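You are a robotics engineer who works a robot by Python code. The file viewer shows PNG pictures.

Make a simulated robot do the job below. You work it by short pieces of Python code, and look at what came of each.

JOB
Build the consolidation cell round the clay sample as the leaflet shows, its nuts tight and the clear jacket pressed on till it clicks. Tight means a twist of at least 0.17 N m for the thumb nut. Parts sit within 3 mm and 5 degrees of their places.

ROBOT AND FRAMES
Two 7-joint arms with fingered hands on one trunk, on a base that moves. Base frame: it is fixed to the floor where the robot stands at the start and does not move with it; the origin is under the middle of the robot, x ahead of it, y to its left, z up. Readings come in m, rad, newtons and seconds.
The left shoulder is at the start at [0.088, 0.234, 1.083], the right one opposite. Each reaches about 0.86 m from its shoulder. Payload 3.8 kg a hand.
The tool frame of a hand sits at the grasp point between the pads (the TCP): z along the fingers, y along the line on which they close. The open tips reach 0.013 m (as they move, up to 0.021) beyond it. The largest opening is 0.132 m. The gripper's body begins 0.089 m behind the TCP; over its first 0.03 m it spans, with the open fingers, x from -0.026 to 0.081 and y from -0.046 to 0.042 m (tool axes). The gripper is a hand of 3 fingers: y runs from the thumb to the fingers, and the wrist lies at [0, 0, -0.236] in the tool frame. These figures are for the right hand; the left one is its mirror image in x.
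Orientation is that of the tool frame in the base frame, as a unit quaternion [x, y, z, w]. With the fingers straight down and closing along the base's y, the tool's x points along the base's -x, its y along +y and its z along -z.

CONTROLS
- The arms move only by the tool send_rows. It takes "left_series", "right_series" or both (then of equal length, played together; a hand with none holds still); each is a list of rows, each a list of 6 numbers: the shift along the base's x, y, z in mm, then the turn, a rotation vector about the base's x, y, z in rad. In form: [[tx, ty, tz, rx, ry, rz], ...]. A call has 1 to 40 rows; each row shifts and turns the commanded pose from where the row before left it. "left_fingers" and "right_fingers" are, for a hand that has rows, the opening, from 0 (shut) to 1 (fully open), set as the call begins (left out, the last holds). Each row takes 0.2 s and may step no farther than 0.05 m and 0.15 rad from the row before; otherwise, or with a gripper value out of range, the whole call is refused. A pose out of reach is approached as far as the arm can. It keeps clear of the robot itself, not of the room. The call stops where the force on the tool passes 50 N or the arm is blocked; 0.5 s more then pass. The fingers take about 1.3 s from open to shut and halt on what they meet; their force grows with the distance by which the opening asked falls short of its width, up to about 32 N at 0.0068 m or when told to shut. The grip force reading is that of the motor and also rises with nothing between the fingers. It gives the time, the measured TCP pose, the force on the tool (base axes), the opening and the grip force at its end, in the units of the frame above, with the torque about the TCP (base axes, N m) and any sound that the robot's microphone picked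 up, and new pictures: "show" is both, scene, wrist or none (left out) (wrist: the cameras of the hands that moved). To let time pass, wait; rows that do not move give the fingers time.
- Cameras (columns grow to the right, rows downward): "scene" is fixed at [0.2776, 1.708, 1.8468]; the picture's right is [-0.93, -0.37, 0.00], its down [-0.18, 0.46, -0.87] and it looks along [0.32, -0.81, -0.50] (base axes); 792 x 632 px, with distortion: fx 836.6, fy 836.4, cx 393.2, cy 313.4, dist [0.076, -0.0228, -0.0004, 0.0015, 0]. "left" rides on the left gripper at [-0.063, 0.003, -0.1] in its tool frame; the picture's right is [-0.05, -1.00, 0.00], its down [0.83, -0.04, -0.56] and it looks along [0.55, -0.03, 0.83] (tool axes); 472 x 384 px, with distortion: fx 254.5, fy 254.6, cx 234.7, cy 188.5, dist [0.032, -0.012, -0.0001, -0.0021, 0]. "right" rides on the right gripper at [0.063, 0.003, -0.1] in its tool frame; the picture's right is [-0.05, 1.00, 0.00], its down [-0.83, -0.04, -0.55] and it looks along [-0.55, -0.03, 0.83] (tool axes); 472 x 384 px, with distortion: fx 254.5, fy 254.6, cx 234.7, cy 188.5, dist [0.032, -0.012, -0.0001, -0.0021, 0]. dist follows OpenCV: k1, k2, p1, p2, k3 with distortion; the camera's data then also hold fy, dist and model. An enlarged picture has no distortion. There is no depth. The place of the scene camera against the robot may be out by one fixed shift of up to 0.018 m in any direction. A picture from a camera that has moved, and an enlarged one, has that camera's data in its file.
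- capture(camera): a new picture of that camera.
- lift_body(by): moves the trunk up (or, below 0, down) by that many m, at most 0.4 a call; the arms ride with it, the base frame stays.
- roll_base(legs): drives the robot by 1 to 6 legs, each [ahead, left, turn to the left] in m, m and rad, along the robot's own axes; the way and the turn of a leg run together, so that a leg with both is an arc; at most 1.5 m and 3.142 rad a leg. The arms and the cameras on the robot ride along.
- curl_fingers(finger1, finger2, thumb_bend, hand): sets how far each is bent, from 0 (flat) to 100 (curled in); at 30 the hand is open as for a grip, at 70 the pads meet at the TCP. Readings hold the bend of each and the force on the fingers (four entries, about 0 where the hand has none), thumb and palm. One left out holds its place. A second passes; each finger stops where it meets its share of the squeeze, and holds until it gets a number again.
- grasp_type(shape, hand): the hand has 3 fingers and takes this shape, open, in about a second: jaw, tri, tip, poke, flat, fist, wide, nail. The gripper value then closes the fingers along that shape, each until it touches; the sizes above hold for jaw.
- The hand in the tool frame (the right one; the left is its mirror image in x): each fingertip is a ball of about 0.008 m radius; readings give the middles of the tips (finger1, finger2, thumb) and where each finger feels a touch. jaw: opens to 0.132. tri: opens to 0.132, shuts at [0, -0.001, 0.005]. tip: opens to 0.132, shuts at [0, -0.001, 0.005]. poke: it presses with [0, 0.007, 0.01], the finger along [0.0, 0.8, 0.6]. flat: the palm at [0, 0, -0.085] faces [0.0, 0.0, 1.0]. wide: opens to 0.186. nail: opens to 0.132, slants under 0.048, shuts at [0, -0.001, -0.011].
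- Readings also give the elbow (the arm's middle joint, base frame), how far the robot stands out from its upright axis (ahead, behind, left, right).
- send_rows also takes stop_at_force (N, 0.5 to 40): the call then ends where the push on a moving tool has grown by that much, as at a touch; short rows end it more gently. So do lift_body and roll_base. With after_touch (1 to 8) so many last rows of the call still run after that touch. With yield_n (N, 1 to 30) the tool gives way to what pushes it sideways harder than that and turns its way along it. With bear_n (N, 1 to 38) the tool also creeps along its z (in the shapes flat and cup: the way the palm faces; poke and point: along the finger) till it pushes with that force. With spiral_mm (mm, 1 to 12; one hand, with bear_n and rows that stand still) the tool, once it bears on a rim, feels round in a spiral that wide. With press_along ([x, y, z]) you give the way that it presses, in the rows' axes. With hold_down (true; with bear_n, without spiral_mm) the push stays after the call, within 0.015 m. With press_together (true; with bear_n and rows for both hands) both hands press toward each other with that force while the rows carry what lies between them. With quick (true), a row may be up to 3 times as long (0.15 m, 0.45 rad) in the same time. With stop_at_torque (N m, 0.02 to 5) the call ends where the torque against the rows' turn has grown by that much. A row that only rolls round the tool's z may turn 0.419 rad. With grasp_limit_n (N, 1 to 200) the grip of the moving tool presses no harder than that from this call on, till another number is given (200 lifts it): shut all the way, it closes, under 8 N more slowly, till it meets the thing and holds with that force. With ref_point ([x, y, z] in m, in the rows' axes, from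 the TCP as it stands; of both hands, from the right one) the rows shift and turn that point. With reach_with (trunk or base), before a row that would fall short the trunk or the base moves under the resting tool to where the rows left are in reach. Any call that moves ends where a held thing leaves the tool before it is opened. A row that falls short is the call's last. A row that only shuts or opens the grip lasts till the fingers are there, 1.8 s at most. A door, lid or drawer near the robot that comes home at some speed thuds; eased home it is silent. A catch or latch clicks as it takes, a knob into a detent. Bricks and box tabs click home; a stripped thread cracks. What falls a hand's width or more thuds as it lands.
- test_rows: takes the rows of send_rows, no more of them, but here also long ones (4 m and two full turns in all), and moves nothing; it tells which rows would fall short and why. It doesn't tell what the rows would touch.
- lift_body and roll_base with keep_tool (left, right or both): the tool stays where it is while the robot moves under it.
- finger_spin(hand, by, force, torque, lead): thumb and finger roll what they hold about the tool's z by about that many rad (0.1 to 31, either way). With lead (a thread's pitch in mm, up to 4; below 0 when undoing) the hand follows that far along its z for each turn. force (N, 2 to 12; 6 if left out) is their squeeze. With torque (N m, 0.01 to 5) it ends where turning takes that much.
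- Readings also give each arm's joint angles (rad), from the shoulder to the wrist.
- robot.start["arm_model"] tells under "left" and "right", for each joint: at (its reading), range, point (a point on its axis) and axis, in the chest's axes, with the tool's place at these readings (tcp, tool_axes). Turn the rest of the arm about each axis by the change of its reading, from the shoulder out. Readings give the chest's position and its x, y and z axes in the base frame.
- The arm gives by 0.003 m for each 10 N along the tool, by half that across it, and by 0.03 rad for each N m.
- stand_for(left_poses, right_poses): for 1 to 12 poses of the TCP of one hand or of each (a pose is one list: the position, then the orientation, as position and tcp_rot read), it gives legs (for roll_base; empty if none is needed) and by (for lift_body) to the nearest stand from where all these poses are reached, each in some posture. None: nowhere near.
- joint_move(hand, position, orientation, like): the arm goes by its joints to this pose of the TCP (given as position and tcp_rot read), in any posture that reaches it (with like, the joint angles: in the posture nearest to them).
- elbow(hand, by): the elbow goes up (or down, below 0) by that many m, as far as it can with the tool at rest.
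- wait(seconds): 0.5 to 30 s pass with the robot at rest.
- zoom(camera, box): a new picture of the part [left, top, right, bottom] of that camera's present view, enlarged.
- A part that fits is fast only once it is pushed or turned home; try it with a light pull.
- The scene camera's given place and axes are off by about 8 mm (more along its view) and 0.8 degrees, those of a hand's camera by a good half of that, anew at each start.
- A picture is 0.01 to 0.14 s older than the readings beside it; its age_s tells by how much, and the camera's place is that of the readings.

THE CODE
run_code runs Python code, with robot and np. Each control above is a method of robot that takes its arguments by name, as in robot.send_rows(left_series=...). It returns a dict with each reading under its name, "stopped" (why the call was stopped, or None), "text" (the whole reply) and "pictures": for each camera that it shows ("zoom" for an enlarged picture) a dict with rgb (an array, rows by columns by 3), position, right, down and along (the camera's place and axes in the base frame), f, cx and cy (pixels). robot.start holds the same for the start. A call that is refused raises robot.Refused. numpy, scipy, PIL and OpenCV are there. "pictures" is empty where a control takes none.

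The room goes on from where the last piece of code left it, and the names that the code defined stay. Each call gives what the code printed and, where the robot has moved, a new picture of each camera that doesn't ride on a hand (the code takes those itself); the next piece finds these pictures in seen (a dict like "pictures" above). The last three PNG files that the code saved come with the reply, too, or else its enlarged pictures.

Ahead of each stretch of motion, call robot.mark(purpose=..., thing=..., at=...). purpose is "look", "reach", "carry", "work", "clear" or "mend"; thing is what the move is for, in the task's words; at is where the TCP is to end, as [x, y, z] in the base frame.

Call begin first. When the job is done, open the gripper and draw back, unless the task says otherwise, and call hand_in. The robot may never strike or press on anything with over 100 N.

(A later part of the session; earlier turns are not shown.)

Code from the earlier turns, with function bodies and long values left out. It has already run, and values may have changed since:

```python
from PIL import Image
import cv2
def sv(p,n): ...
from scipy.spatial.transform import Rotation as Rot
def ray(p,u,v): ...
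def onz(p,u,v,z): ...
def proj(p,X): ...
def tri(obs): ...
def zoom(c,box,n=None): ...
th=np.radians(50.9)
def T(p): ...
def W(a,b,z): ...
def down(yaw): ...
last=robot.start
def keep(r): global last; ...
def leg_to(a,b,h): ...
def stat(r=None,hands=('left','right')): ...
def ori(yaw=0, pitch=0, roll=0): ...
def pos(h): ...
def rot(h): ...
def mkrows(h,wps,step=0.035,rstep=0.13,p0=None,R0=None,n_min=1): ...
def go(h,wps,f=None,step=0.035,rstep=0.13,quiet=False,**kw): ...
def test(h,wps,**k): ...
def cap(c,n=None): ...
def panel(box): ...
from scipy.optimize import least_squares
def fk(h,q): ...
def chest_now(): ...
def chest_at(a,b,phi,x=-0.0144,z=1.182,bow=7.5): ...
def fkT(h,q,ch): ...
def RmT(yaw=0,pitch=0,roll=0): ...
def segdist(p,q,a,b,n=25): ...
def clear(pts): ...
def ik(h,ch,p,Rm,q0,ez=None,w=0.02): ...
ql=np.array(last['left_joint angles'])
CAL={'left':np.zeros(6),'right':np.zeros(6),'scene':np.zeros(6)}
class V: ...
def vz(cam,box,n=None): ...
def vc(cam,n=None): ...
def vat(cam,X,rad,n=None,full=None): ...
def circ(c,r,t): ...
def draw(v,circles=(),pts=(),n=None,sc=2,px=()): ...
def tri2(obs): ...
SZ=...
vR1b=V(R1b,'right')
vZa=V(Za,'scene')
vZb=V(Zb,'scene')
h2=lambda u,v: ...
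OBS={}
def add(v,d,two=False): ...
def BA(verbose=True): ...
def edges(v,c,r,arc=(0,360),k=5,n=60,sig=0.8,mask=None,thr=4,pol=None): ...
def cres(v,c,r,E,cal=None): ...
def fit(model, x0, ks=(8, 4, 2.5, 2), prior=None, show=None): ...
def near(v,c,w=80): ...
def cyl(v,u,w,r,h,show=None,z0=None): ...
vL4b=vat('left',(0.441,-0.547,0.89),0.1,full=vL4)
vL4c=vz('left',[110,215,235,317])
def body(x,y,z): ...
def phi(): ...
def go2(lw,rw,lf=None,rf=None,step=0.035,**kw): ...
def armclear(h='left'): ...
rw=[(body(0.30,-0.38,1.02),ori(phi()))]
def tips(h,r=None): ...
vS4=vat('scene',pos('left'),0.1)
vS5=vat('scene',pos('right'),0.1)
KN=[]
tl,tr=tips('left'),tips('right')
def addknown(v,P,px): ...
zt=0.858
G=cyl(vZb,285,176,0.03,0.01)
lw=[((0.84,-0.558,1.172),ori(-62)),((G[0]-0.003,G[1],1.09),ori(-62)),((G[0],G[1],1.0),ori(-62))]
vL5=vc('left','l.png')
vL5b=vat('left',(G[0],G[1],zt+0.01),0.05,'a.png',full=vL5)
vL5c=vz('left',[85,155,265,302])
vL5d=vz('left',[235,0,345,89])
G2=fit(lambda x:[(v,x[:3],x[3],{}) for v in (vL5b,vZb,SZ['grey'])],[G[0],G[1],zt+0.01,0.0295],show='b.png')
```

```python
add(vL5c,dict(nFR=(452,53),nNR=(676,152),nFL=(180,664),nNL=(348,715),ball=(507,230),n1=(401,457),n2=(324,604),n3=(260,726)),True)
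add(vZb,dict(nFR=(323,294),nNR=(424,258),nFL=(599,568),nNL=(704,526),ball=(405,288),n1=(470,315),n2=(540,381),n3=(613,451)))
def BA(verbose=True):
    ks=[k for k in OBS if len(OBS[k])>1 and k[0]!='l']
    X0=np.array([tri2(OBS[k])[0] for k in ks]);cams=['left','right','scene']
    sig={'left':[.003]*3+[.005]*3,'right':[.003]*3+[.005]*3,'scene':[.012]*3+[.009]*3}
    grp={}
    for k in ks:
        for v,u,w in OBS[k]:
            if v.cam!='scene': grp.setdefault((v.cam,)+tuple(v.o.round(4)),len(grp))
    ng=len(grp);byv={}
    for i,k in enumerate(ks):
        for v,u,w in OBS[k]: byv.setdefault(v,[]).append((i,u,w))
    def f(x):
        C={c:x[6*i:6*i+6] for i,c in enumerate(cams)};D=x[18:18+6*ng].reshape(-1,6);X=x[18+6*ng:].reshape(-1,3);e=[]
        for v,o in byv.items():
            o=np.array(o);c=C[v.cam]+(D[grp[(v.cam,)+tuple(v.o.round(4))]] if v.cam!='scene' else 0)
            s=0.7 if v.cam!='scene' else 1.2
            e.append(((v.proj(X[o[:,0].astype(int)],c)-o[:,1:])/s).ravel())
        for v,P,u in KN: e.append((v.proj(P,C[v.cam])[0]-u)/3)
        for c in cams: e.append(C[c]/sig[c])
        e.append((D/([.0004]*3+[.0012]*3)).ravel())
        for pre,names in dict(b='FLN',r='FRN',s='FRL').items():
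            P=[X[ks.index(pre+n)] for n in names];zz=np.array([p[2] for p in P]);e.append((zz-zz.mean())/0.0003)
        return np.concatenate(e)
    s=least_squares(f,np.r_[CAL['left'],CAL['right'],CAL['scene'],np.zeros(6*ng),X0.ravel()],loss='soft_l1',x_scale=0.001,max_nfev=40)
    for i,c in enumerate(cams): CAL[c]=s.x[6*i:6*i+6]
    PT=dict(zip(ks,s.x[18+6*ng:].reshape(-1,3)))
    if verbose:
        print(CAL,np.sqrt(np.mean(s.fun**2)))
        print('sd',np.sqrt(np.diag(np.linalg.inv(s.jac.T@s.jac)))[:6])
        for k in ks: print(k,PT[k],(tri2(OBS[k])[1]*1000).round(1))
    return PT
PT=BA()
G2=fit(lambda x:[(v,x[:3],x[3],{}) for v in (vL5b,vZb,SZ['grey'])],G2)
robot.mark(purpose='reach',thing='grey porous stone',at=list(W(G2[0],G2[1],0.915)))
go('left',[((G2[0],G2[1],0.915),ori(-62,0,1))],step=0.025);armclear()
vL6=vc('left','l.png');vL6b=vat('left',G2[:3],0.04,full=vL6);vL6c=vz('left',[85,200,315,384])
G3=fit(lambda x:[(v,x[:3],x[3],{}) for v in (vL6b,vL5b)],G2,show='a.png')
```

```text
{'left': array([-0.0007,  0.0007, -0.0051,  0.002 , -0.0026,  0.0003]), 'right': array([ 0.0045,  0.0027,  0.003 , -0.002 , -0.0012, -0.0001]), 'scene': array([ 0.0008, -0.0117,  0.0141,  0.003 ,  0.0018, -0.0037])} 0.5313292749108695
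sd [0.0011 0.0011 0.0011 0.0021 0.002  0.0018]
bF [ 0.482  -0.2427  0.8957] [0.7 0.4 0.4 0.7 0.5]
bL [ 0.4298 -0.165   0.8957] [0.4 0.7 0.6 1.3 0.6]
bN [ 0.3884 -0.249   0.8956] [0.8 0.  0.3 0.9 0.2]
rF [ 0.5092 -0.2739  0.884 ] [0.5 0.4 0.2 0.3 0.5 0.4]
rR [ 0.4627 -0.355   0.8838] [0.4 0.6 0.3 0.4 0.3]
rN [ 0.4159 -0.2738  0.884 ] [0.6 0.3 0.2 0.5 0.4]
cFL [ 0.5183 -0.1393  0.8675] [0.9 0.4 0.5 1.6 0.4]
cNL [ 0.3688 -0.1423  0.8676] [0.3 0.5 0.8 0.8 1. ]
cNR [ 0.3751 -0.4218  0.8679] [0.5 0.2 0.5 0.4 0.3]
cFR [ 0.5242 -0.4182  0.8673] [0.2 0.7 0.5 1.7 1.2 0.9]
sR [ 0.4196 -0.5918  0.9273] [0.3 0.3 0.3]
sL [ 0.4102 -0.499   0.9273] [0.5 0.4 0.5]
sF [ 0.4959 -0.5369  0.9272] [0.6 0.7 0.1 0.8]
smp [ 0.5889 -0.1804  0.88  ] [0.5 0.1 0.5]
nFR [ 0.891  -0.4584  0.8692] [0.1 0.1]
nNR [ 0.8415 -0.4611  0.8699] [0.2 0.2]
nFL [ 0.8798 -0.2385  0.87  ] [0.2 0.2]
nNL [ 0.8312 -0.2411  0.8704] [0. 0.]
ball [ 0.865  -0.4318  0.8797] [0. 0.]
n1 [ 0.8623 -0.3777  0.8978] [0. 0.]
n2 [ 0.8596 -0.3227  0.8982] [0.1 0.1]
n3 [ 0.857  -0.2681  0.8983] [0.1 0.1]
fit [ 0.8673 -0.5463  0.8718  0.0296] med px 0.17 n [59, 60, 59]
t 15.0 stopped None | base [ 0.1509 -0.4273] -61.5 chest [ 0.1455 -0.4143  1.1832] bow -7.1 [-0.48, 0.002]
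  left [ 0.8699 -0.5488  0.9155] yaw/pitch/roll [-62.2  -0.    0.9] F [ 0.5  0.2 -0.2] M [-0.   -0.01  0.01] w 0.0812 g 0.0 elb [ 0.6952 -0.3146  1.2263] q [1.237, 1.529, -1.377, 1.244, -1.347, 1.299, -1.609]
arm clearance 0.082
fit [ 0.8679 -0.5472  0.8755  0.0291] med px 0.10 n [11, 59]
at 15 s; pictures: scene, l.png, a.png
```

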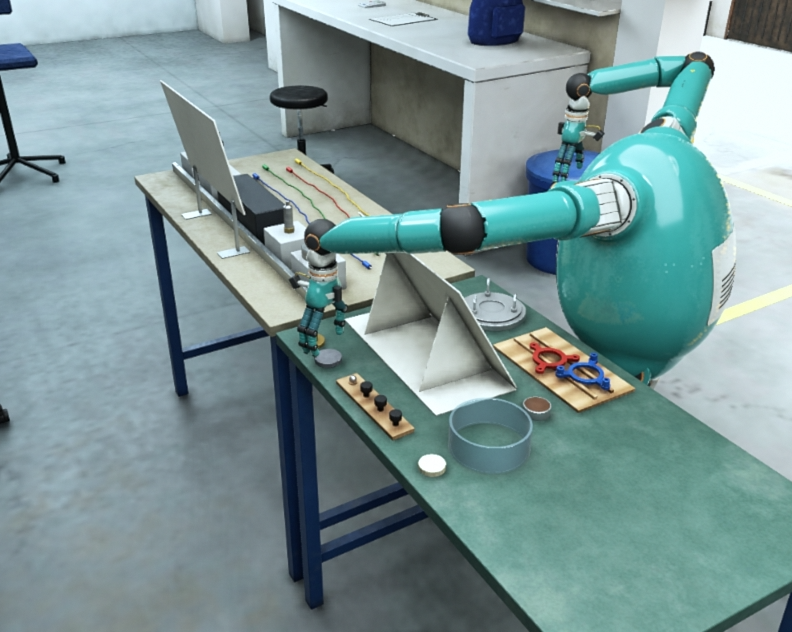

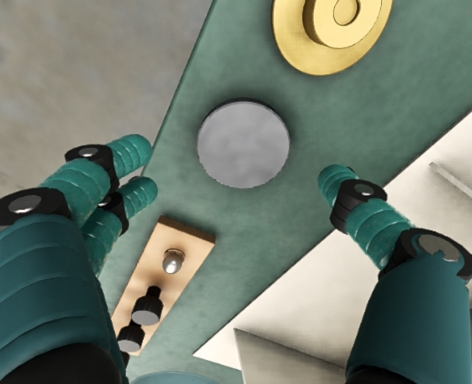

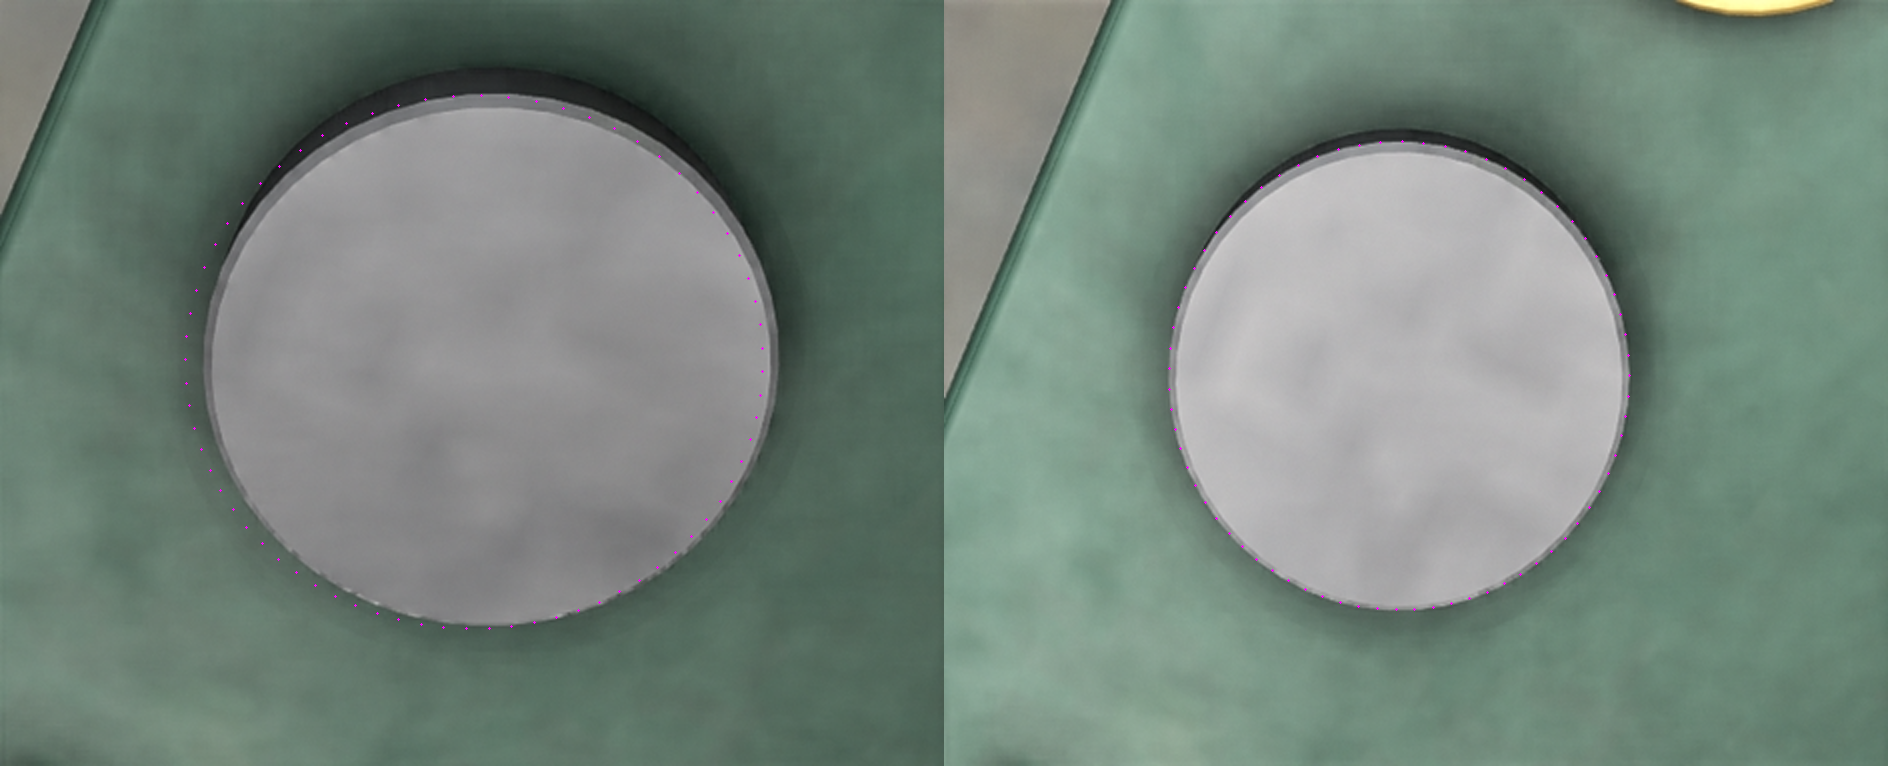

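```python
robot.mark(purpose='reach',thing='grey porous stone',at=list(W(G2[0],G2[1],0.875)))
r=keep(robot.elbow(hand='left',by=0.045));stat(r,('left',));armclear()
vL7=vc('left');vL7b=vat('left',G2[:3],0.04,full=vL7)
def disc(v,c,r,ch=0.001,show=None,ks=(16,8,4,2)):
    x=fit(lambda x:[(v,(x[0],x[1],x[2]-ch),r,dict(n=90))],c[:3],ks=ks,show=show);return x
G3=disc(vL7b,G2,0.030,show='a.png')
print(disc(vL6b,G2,0.030),disc(vL5b,G2,0.030))
def intool(X,h='left'): return rot(h).inv().apply(W(*(np.array(X)-pos(h))))
print(intool(G3),last['left_fingertips'])
```

```text
t 16.4 stopped None | base [ 0.1509 -0.4273] -61.5 chest [ 0.1459 -0.4149  1.1819] bow -7.6 [-0.48, 0.002]
  left [ 0.8699 -0.5488  0.916 ] yaw/pitch/roll [-62.2  -0.1   0.9] F [-0.3 -0.5 -0.1] M [0.   0.03 0.01] w 0.0812 g 0.1 elb [ 0.6881 -0.3385  1.2668] q [1.682, 1.517, -2.033, 1.251, -1.105, 1.122, -1.674]
arm clearance 0.102
fit [ 0.8653 -0.5462  0.8711] med px 0.12 n [86]
fit [ 0.8653 -0.5463  0.8713] med px 0.11 n [85]
fit [ 0.8669 -0.5455  0.8697] med px 0.08 n [87]
[ 0.8653 -0.5463  0.8713] [ 0.8669 -0.5456  0.8697]
[ 0.0045 -0.0036  0.0448] [[-0.0118, 0.0492, 0.0065], [0.0115, 0.0488, 0.0064], [-0.001, -0.0506, 0.0048]]
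at 16 s; pictures: scene, a.png
```

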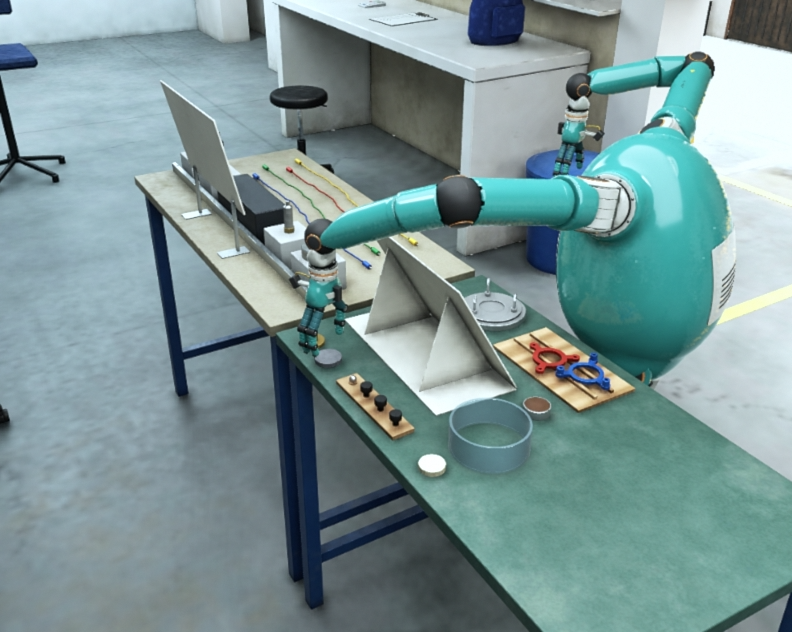

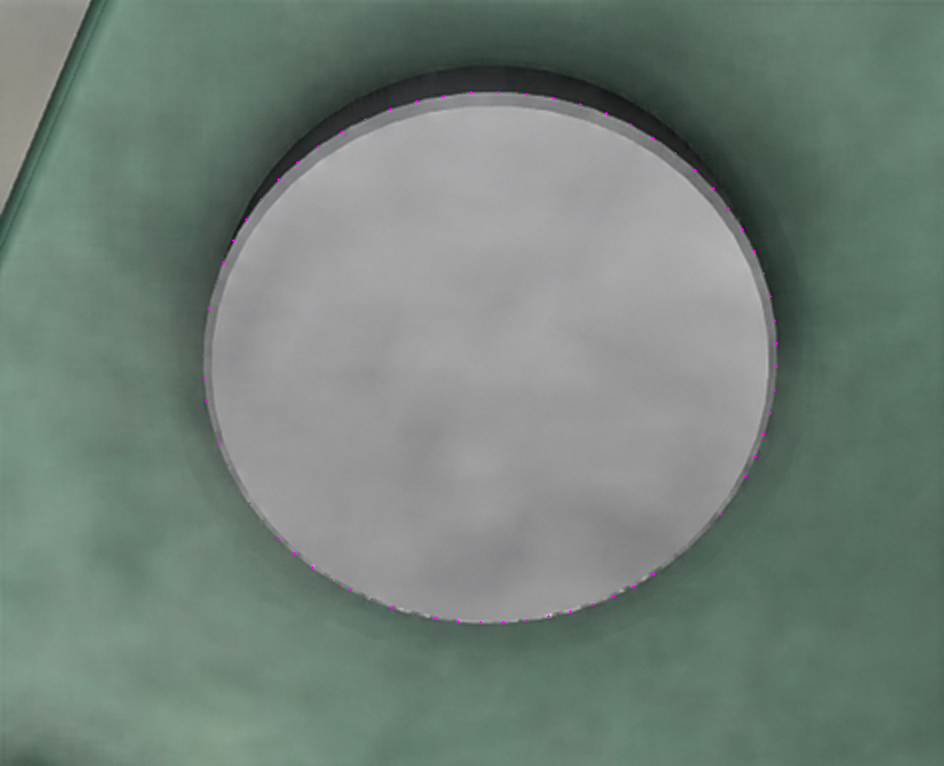

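```python
robot.mark(purpose='reach',thing='grey porous stone',at=list(W(G3[0],G3[1],0.875)))
go('left',[((G3[0],G3[1],0.883),None)],step=0.015);armclear()
vL8=vc('left','l.png');vL8b=vat('left',G3,0.04,full=vL8)
G4=disc(vL8b,G3,0.030,show='a.png');print(intool(G4))
```

```text
t 17.3 stopped None | base [ 0.1509 -0.4273] -61.5 chest [ 0.1458 -0.4149  1.1819] bow -7.6 [-0.48, 0.002]
  left [ 0.8648 -0.5452  0.8829] yaw/pitch/roll [-62.2  -0.1   0.9] F [0.1 1.3 0.5] M [-0.    0.02  0.  ] w 0.0812 g 0.1 elb [ 0.6922 -0.3422  1.2548] q [1.611, 1.496, -2.03, 1.267, -1.103, 1.044, -1.662]
arm clearance 0.082
fit [ 0.8659 -0.5463  0.8709] med px 0.16 n [76]
[-0.0014  0.0003  0.0121]
at 17 s; pictures: scene, l.png, a.png
```

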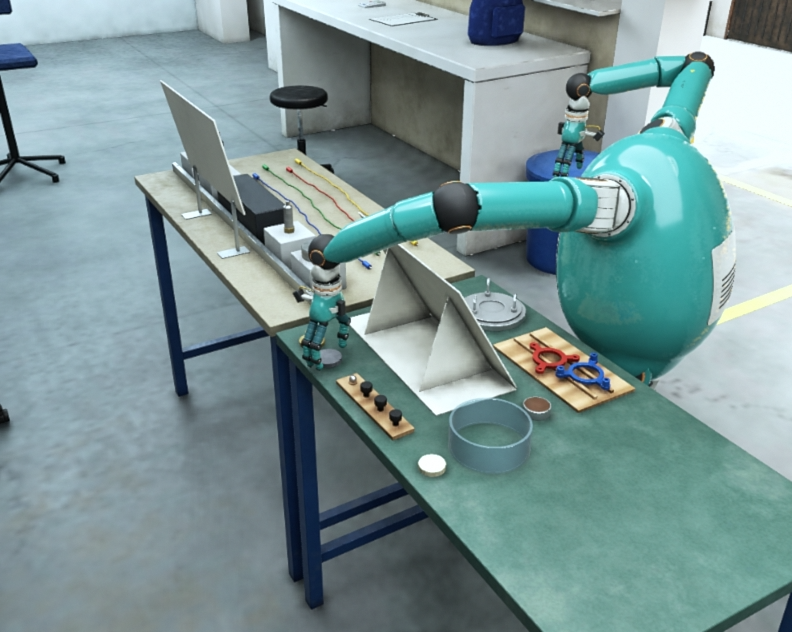

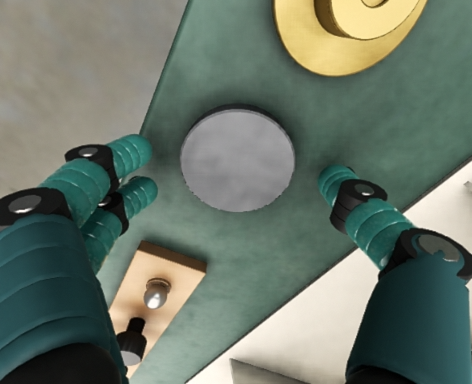

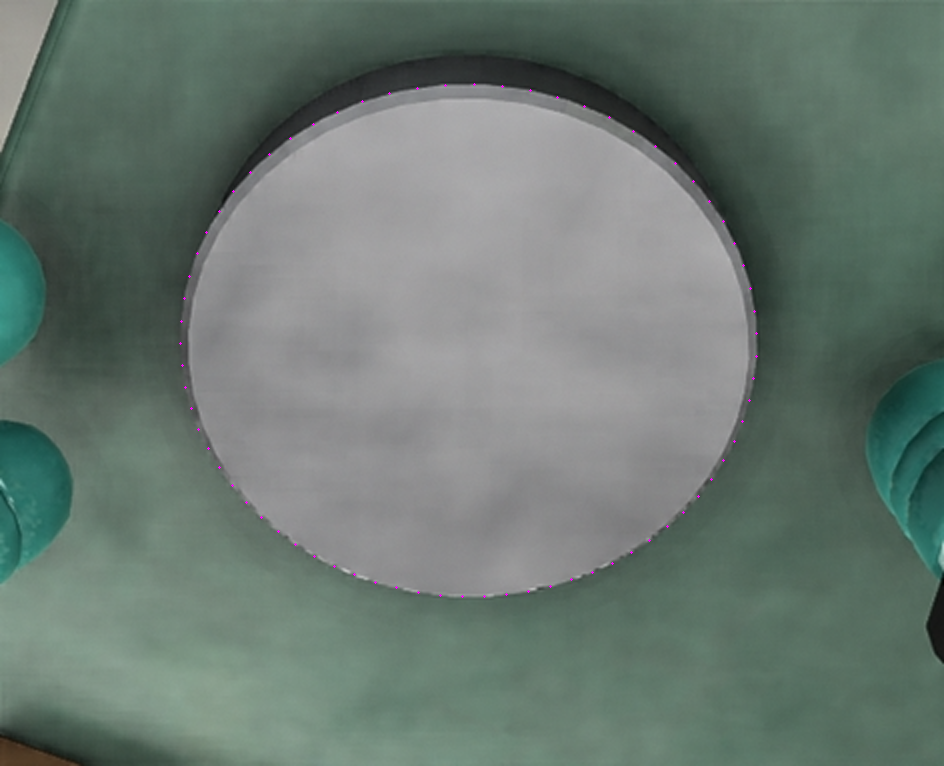

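```python
def sph(v,c,r,n=48):
    o,R=v.pose();d=np.array(c)-o;L=np.linalg.norm(d);d/=L;e1=np.cross(d,[0,0,1.]) if abs(d[2])<.99 else np.cross(d,[1,0,0.]);e1/=np.linalg.norm(e1);e2=np.cross(d,e1)
    t=np.linspace(0,2*np.pi,n,endpoint=False)[:,None]
    return np.array(c)-d*r*r/L+r*np.sqrt(1-r*r/L/L)*(e1*np.cos(t)+e2*np.sin(t))
vt=vz('left',[100,70,380,298]);im=draw(vt,sc=3)
for t in tips('left'):
    for u in vt.proj(sph(vt,t,0.008)): cv2.circle(im,(int(u[0]*3+1.5),int(u[1]*3+1.5)),1,(255,0,255),-1)
Image.fromarray(im).save('a.png')
def rel(h,d,n=1,f=None,quiet=False,rv=(0,0,0),extra=(),**kw):
    row=[float(x) for x in list(W(*d)*1000/n)+list(W(*rv)/n)]
    a={h+'_series':[row]*n+[[float(x) for x in list(W(*e)*1000)+[0,0,0]] for e in extra]}
    if f is not None:a[h+'_fingers']=float(f)
    r=keep(robot.send_rows(**a,**kw))
    if not quiet:
        stat(r,(h,));snd(r)
    return r
def snd(r):
    ex=[l for l in r['text'].split('\n') if not l.startswith(('left_','right_','time_s','trunk','robot x','stands','chest'))]
    if ex: print('   >>',ex)
r=rel('left',(0.0005,-0.0007,-0.014),n=7,stop_at_force=2)
print(r['left_finger forces'],r['left_fingertips'])
```

```text
t 19.1 stopped stopped in row 6 (left hand): the force on the tool changed by as much as was asked; the commanded pose now lies on the row's line, as far along as the tool got | base [ 0.1509 -0.4273] -61.5 chest [ 0.1457 -0.4148  1.1819] bow -7.6 [-0.479, 0.002]
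  left [ 0.865  -0.5453  0.8747] yaw/pitch/roll [-62.   -0.2   0.8] F [-0.3  0.2 -0.4] M [-0.03  0.02  0.  ] w 0.0812 g 0.1 elb [ 0.6962 -0.3424  1.2514] q [1.588, 1.485, -2.026, 1.26, -1.1, 1.026, -1.665]
   >> ["left joints allow a turn about the tool's z of: [1.396, -4.712]", "stopped in row 6 (left hand): the force on the tool changed by as much as was asked; the commanded pose now lies on the row's line, as far along as the tool got"]
[0.1, 0.0, 0.1, 0.0, 0.4, 0.0] [[-0.0118, 0.0492, 0.0065], [0.0115, 0.0488, 0.0064], [0.0006, -0.0503, 0.0043]]
at 19 s; pictures: scene, a.png
```

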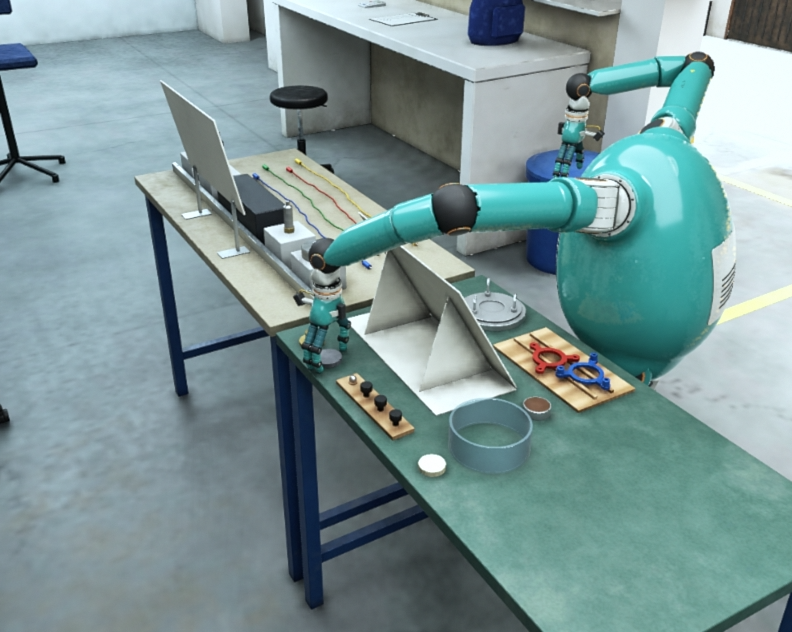

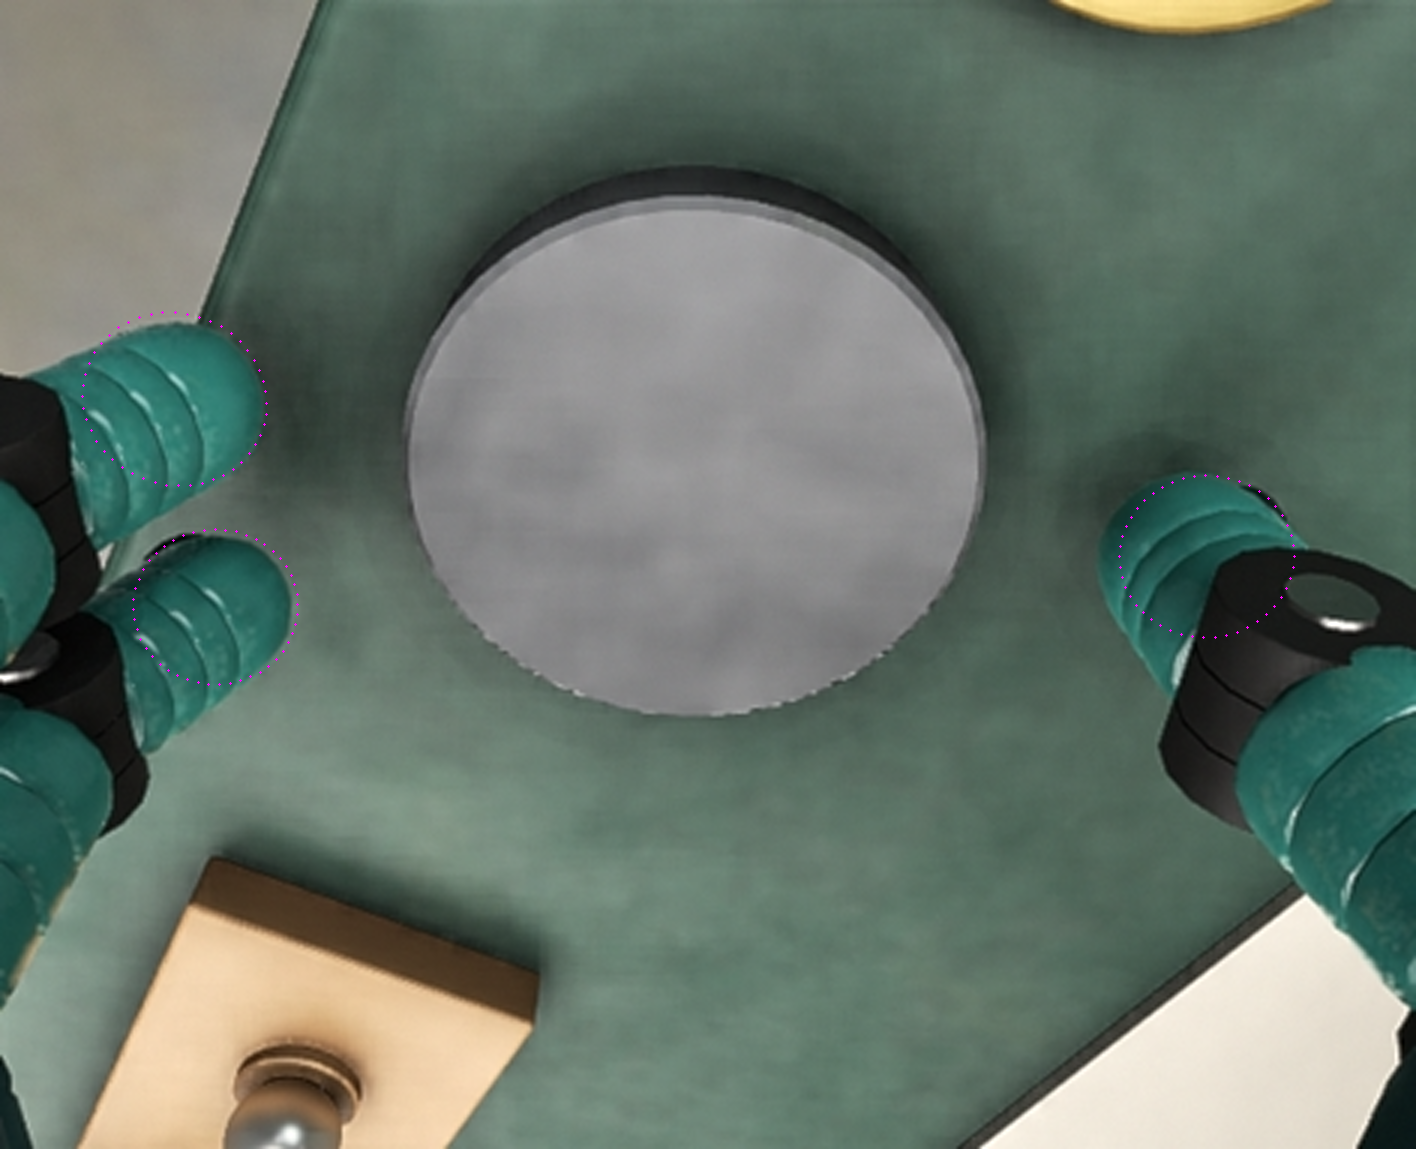

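```python
r=rel('left',(0,0,0),n=1,f=0,grasp_limit_n=12,bear_n=2)
print(r['left_finger forces'],r['left_fingertips']);print([l for l in r['text'].split('\n') if 'touch' in l or 'feel' in l])
vL9=vc('left','l.png');vL9b=vat('left',G3,0.045,full=vL9)
G5=disc(vL9b,G4,0.030,show='a.png');print(intool(G5))
```

```text
t 21.4 stopped None | base [ 0.1509 -0.4273] -61.5 chest [ 0.1456 -0.4148  1.1819] bow -7.6 [-0.479, 0.002]
  left [ 0.8646 -0.5454  0.8744] yaw/pitch/roll [-62.2  -0.1   0.8] F [-0.6  0.1  1.7] M [-0.    0.06  0.  ] w 0.0512 g 12.3 elb [ 0.6947 -0.3417  1.2517] q [1.588, 1.487, -2.026, 1.262, -1.1, 1.026, -1.665]
   >> ["left joints allow a turn about the tool's z of: [1.396, -4.712]"]
[6.1, 5.3, 0.1, 0.0, 12.8, 0.0] [[-0.0122, 0.0326, 0.0046], [0.0117, 0.0312, 0.0053], [-0.0004, -0.0375, 0.0033]]
['left_touch: [[-0.0099, 0.0262, 0.0049], [0.0078, 0.026, 0.0046], [-0.0011, -0.0324, 0.0046]]']
fit [ 0.8648 -0.5466  0.8707] med px 0.14 n [74]
[-0.0011 -0.0005  0.0037]
at 21 s; pictures: scene, l.png, a.png
```

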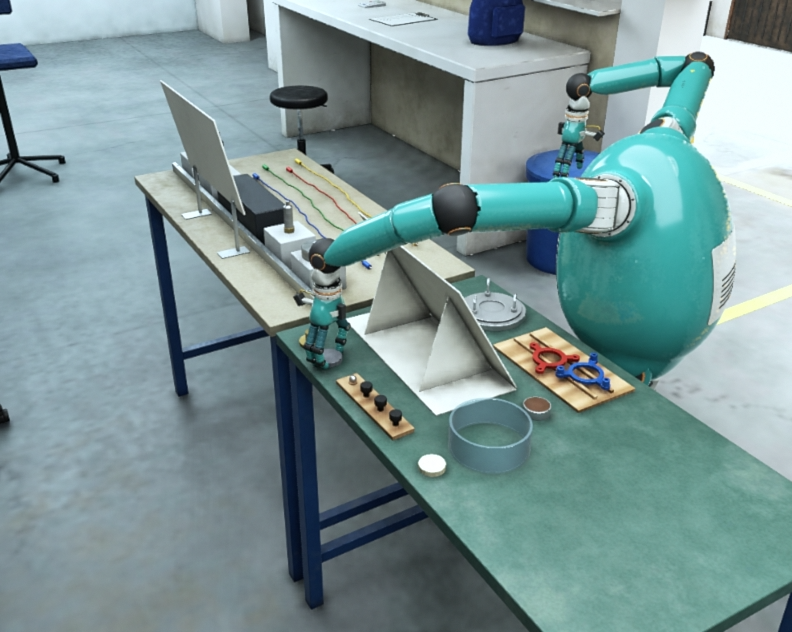

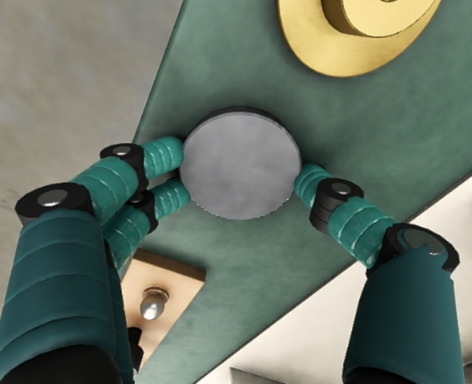

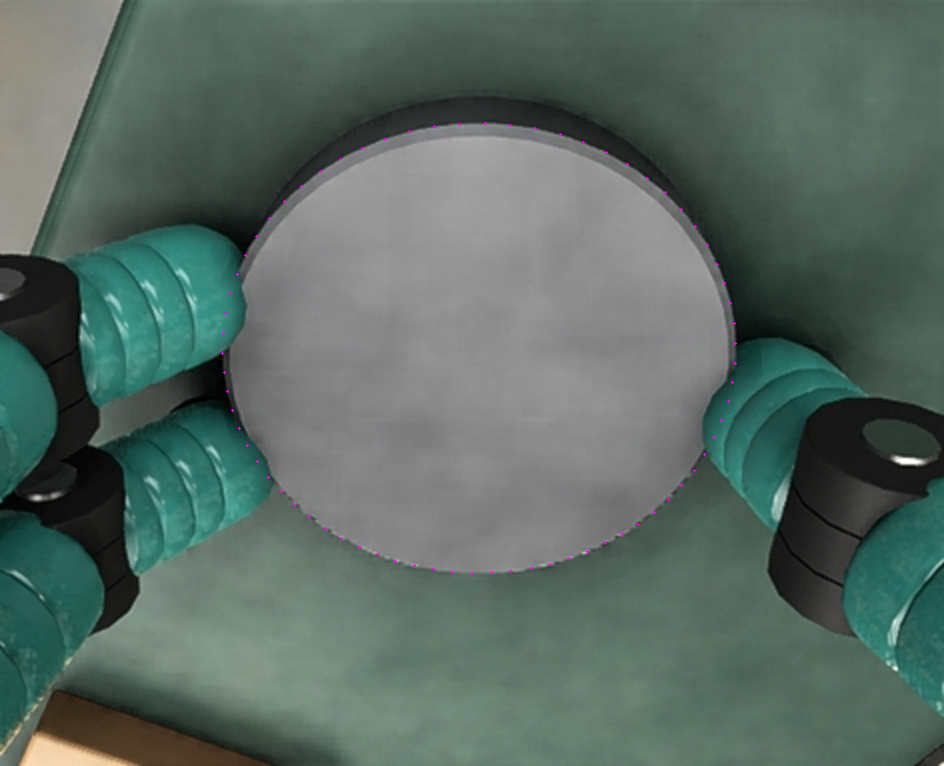

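```python
robot.mark(purpose='carry',thing='grey porous stone',at=list(W(0.865,-0.545,0.90)))
r=rel('left',(0,0,0.024),n=4)
print(r['left_finger forces'],r['left_fingertips']);print([l for l in r['text'].split('\n') if 'touch' in l or 'feel' in l])
def fromtool(x,h='left'): return pos(h)+T(rot(h).apply(x))
c=fromtool([-0.0011,-0.0005,0.0037])
v=vat('left',c,0.045)
G6=disc(v,c,0.030,show='a.png');print(intool(G6))
vs_=vat('scene',c,0.03,'b.png')
```

```text
t 22.7 stopped None | base [ 0.1509 -0.4273] -61.5 chest [ 0.1457 -0.4148  1.1819] bow -7.6 [-0.479, 0.002]
  left [ 0.8653 -0.545   0.8982] yaw/pitch/roll [-62.2  -0.1   0.9] F [-0.2 -0.3 -0.3] M [0.02 0.01 0.01] w 0.0509 g 12.3 elb [ 0.6899 -0.3319  1.2605] q [1.634, 1.52, -2.014, 1.283, -1.122, 1.08, -1.655]
   >> ["left joints allow a turn about the tool's z of: [1.396, -4.712]"]
[6.4, 5.2, 0.0, 0.1, 11.5, 0.0] [[-0.0122, 0.0326, 0.0046], [0.0117, 0.0312, 0.0053], [-0.0004, -0.0375, 0.0033]]
['left_touch: [[-0.0103, 0.0269, 0.005], [0.0085, 0.0266, 0.0052], [-0.0008, -0.032, 0.0039]]']
fit [ 0.8666 -0.5467  0.895 ] med px 0.25 n [75]
[-0.0021  0.0002  0.0032]
at 23 s; pictures: scene, a.png, b.png
```

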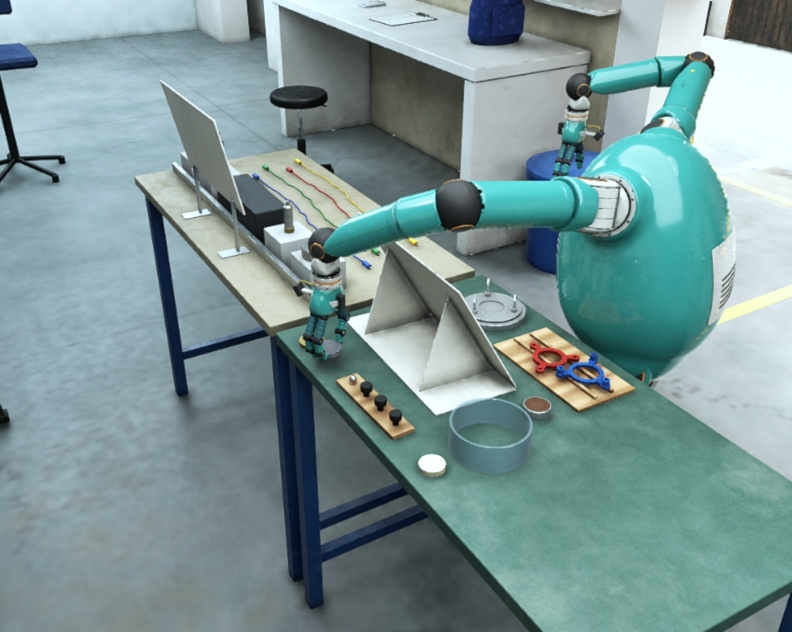

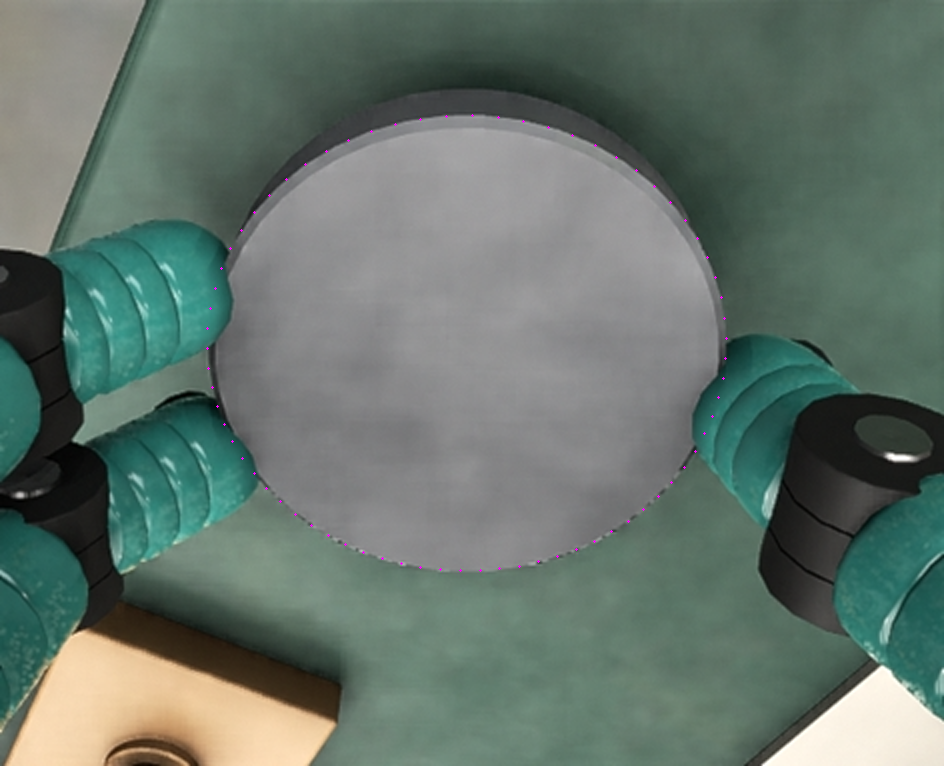

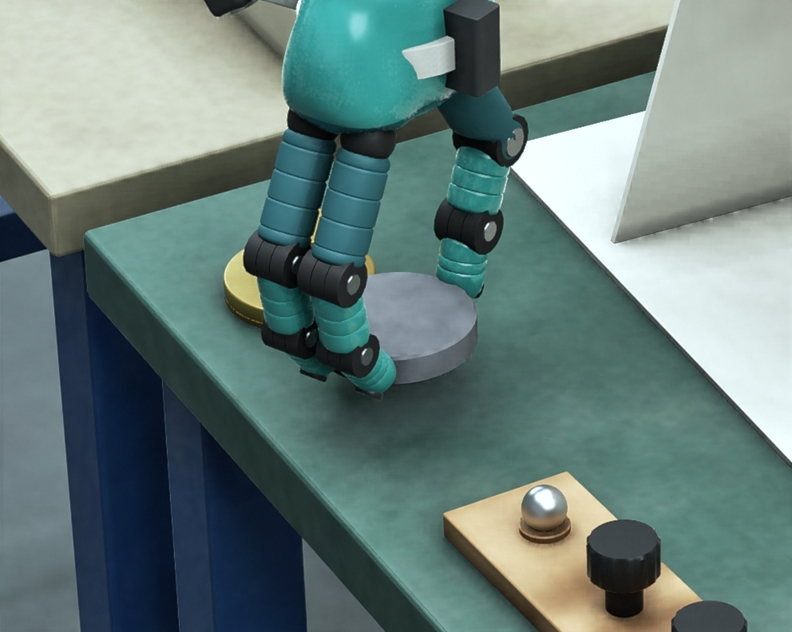

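```python
ch=chest_at(0.04,-0.31,-30);q=ql
for n,p,y in [('base',(0.442,-0.543,0.9),-46),('blue',(0.433,-0.219,0.89),-30),('blue',(0.433,-0.219,0.98),-30),('red',(0.463,-0.3,0.89),-30),('smp',(0.589,-0.18,0.88),-30)]:
    q,e,pts=ik('left',ch,np.array(p),RmT(y),ql,1.15);print(n,round(e,4),round(clear(pts),3),q.round(2),pts[3])
lw=[((0.862,-0.548,1.10),None,0.03),((0.83,-0.565,1.175),None,0.03),((0.66,-0.68,1.18),ori(-66,0,1)),((0.45,-0.78,1.13),ori(-72,0,1))]
test('left',lw)
robot.mark(purpose='carry',thing='grey porous stone',at=list(W(0.442,-0.543,0.895)))
go('left',lw)
r=keep(robot.roll_base(legs=[leg_to(0.04,-0.31,th+np.radians(-30))]));stat()
vL10=vc('left','l.png')
```

```text
base 0.0 0.255 [ 1.5   0.49 -1.25  1.46 -1.71  1.54 -0.59] [ 0.477  -0.2463  1.15  ]
blue 0.0 0.3 [ 0.79  1.4  -0.81  2.39 -1.76  1.51 -0.41] [0.438  0.0791 1.15  ]
blue 0.0 0.314 [ 0.79  1.35 -0.43  2.41 -1.51  1.79 -0.39] [0.4428 0.0724 1.15  ]
red 0.0 0.264 [ 1.12  1.19 -1.08  2.17 -1.74  1.51 -0.36] [ 0.4827 -0.0026  1.15  ]
smp 0.0 0.162 [ 0.8   1.39 -0.76  1.85 -1.7   1.47 -0.95] [0.4396 0.0769 1.15  ]
every row is in reach
left fingertips at the last pose, as now bent (base frame): [[0.912, -0.116, 1.125], [0.888, -0.11, 1.125], [0.875, -0.177, 1.125]]
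t 27.8 stopped None | base [ 0.1508 -0.4274] -61.5 chest [ 0.1448 -0.4145  1.1822] bow -7.4 [-0.479, 0.002]
  left [ 0.4493 -0.7807  1.131 ] yaw/pitch/roll [-71.9   0.1   1.1] F [ 0.2 -0.1 -0.7] M [-0.02  0.01  0.01] w 0.051 g 11.5 elb [ 0.5775 -0.5124  1.3864] q [2.227, 0.892, -1.73, 1.587, -0.986, 1.47, -0.717]
t 30.1 stopped None | base [ 0.0411 -0.3085] -30.1 chest [ 0.0264 -0.3003  1.1832] bow -7.3 [-0.48, 0.001]
  left [ 0.4778 -0.4525  1.1326] yaw/pitch/roll [-40.3   0.1   1. ] F [-0.3  0.2 -0.2] M [-0.03  0.02  0.  ] w 0.0508 g 12.0 elb [ 0.4467 -0.1595  1.3851] q [2.227, 0.894, -1.73, 1.588, -0.986, 1.468, -0.719]
  right [ 0.1048 -0.7885  1.02  ] yaw/pitch/roll [-29.9   0.2   0. ] F [-0.9  1.1 -0.3] M [-0.03  0.01  0.01] w 0.1322 g 0.1 elb [-0.1894 -0.8071  1.2937] q [1.131, 1.929, -0.946, 2.265, 1.871, -1.414, -0.902]
at 30 s; pictures: scene, l.png
```

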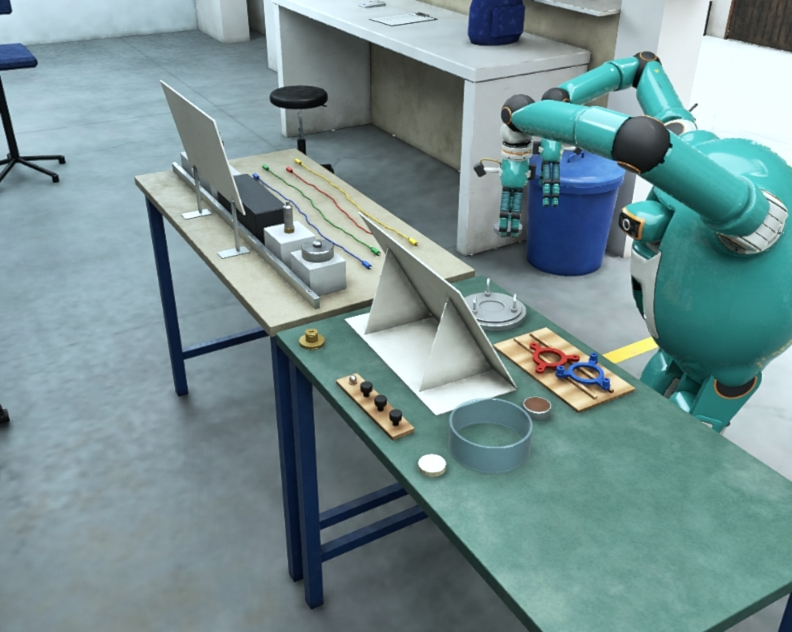

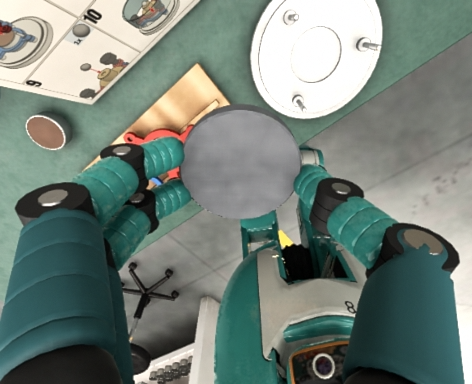

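```python
bc=(PT['sR']+PT['sL']+PT['sF'])/3;print(bc)
vL10b=vat('left',(bc[0],bc[1],0.89),0.085,full=vL10)
angs=[np.degrees(np.arctan2(*(PT[k]-bc)[1::-1])) for k in ('sF','sL','sR')];print(angs)
def studs(c,ang,R=0.054): return [np.array([c[0]+R*np.cos(np.radians(ang+120*i)),c[1]+R*np.sin(np.radians(ang+120*i))]) for i in range(3)]
def bmodel(v,c,ang,D):
    R,rr,rp,ro,zo,rc,zc,rs,zs=D
    m=[(v,c,rr,dict(n=80)),(v,c,rp,dict(n=80)),(v,(c[0],c[1],c[2]+zo),ro,dict(n=80))]
    for s in studs(c,ang,R): m+=[(v,(s[0],s[1],c[2]+zc),rc,dict(n=24)),(v,(s[0],s[1],c[2]+zs),rs,dict(n=16))]
    return m
D0=[0.054,0.031,0.0695,0.080,-0.007,0.007,0.007,0.002,0.045]
views=[vL10b,vL4b,vR1b]
x0=list(D0)+[0.0057]
for v in views:
    x=fit(lambda x:bmodel(v,x[:3],x[3]*1000,D0),[bc[0],bc[1],bc[2]-0.045,0.0057],ks=(10,5,3));x0+=list(x[:3])
x=fit(lambda x:sum([bmodel(v,x[10+3*i:13+3*i],x[9]*1000,x[:9]) for i,v in enumerate(views)],[]),x0,ks=(3,2,2),prior=lambda x:[(x[0]-0.054)*1e6],show='a.png')
print((x*1000).round(2))
```

```text
[ 0.4419 -0.5426  0.9273]
[np.float64(6.015875936587902), np.float64(126.06261832101615), np.float64(-114.34333226560486)]
fit [ 0.4399 -0.542   0.8817  0.0057] med px 0.29 n [80, 62, 59, 18, 16, 20, 16, 23, 15]
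fit [ 0.4416 -0.5415  0.8816  0.0063] med px 0.55 n [80, 66, 77, 22, 16, 22, 16, 22, 16]
fit [ 0.4419 -0.5431  0.8807  0.0055] med px 0.36 n [80, 78, 73, 22, 16, 19, 12, 21, 16]
fit [ 0.054   0.0309  0.0693  0.0791 -0.005   0.0064  0.0081  0.0019  0.0464  0.0059  0.4403 -0.5418  0.8828  0.4417 -0.5419  0.8813  0.4416 -0.543
  0.8814] med px 0.14 n [80, 62, 59, 21, 16, 22, 14, 21, 16, 80, 64, 64, 18, 15, 18, 16, 20, 16, 80, 77, 74, 19, 16, 21, 16, 22, 16]
[  54.     30.91   69.29   79.11   -4.98    6.39    8.12    1.91   46.37    5.92  440.27 -541.79  882.78  441.7  -541.89  881.34  441.65 -543.02
  881.45]
at 30 s; pictures: none, as the robot has not moved
```

```python
DB=list(x[:9]);BC=np.array([0.4412,-0.5422,0.882]);BANG=5.9
def circ3(c,r,t,tl):
    P=circ(c,r,t);P[:,2]+=(P[:,0]-c[0])*tl[0]+(P[:,1]-c[1])*tl[1];return P
_circ=circ
def circ(c,r,t):
    P=np.c_[c[0]+r*np.cos(t),c[1]+r*np.sin(t),c[2]+0*t]
    if len(c)>3: P[:,2]+=(P[:,0]-c[0])*c[3]+(P[:,1]-c[1])*c[4]
    return P
def draw(v,circles=(),pts=(),n=None,sc=2,px=()):
    im=cv2.resize(v.rgb,None,fx=sc,fy=sc,interpolation=cv2.INTER_CUBIC).copy()
    for c in circles:
        for u in v.proj(circ(c[:-1],c[-1],np.linspace(0,2*np.pi,72 if c[-1]>0.012 else 24,endpoint=False))):
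            if np.all(np.abs(u)<5000): cv2.circle(im,tuple(int(round((x+.5)*sc-.5)) for x in u),1,(255,0,255),-1)
    for u in [v.proj(np.array(p))[0] for p in pts]+list(px):
        if np.all(np.abs(u)<5000): cv2.drawMarker(im,tuple(int(round((x+.5)*sc-.5)) for x in u),(255,255,0),cv2.MARKER_CROSS,7,1)
    if n: Image.fromarray(im).save(n)
    return im
def near(v,c,w=80):
    d=v.pose()[0][:2]-np.array(c[:2]);a=np.degrees(np.arctan2(d[1],d[0]));return (a-w,a+w)
robot.mark(purpose='carry',thing='grey porous stone',at=list(W(BC[0],BC[1],0.893)))
go('left',[((BC[0]-0.001,BC[1]+0.001,1.0),ori(-46,0,1)),((BC[0]-0.001,BC[1]+0.001,0.945),None,0.02)])
vL11=vc('left','l.png');vL11b=vz('left',[105,20,375,240])
c=fromtool([-0.0021,0.0002,0.0032])
st=fit(lambda x:[(vL11b,(x[0],x[1],x[2]-0.001,x[3],x[4]),0.030,dict(n=120))],list(c)+[0,0],ks=(6,3,2));print(intool(st[:3]))
def notin(v,c,r):
    poly=v.proj(circ(c,r,np.linspace(0,6.283,40))).astype(np.float32)
    return lambda p: cv2.pointPolygonTest(poly,(float(p[0]),float(p[1])),True)<-6
def withmask(m,mk): return [(v,c,r,dict(kw,mask=mk)) for v,c,r,kw in m]
mk=notin(vL11b,st[:3],0.033)
b=fit(lambda x:withmask(bmodel(vL11b,x[:3],x[3]*1000,DB),mk),list(BC)+[BANG/1000],ks=(10,5,3,2),show='a.png')
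vs_=vat('scene',(BC[0],BC[1],0.92),0.06,'b.png')
```

```text
t 32.0 stopped None | base [ 0.041  -0.3084] -30.1 chest [ 0.027  -0.3005  1.1832] bow -7.4 [-0.48, 0.001]
  left [ 0.4405 -0.5417  0.9446] yaw/pitch/roll [-45.9  -0.1   1.1] F [-0.1 -0.1  0.1] M [0.01 0.01 0.04] w 0.0507 g 12.5 elb [ 0.4559 -0.2672  1.2925] q [1.97, 0.532, -1.808, 1.482, -1.19, 1.166, -0.635]
fit [ 0.4419 -0.543   0.941  -0.0132  0.0108] med px 0.13 n [97]
[-0.0019  0.      0.0036]
fit [ 0.441  -0.5422  0.8814  0.0059] med px 0.24 n [24, 39, 32, 20, 16, 0, 16, 21, 14]
at 32 s; pictures: scene, l.png, a.png, b.png
```

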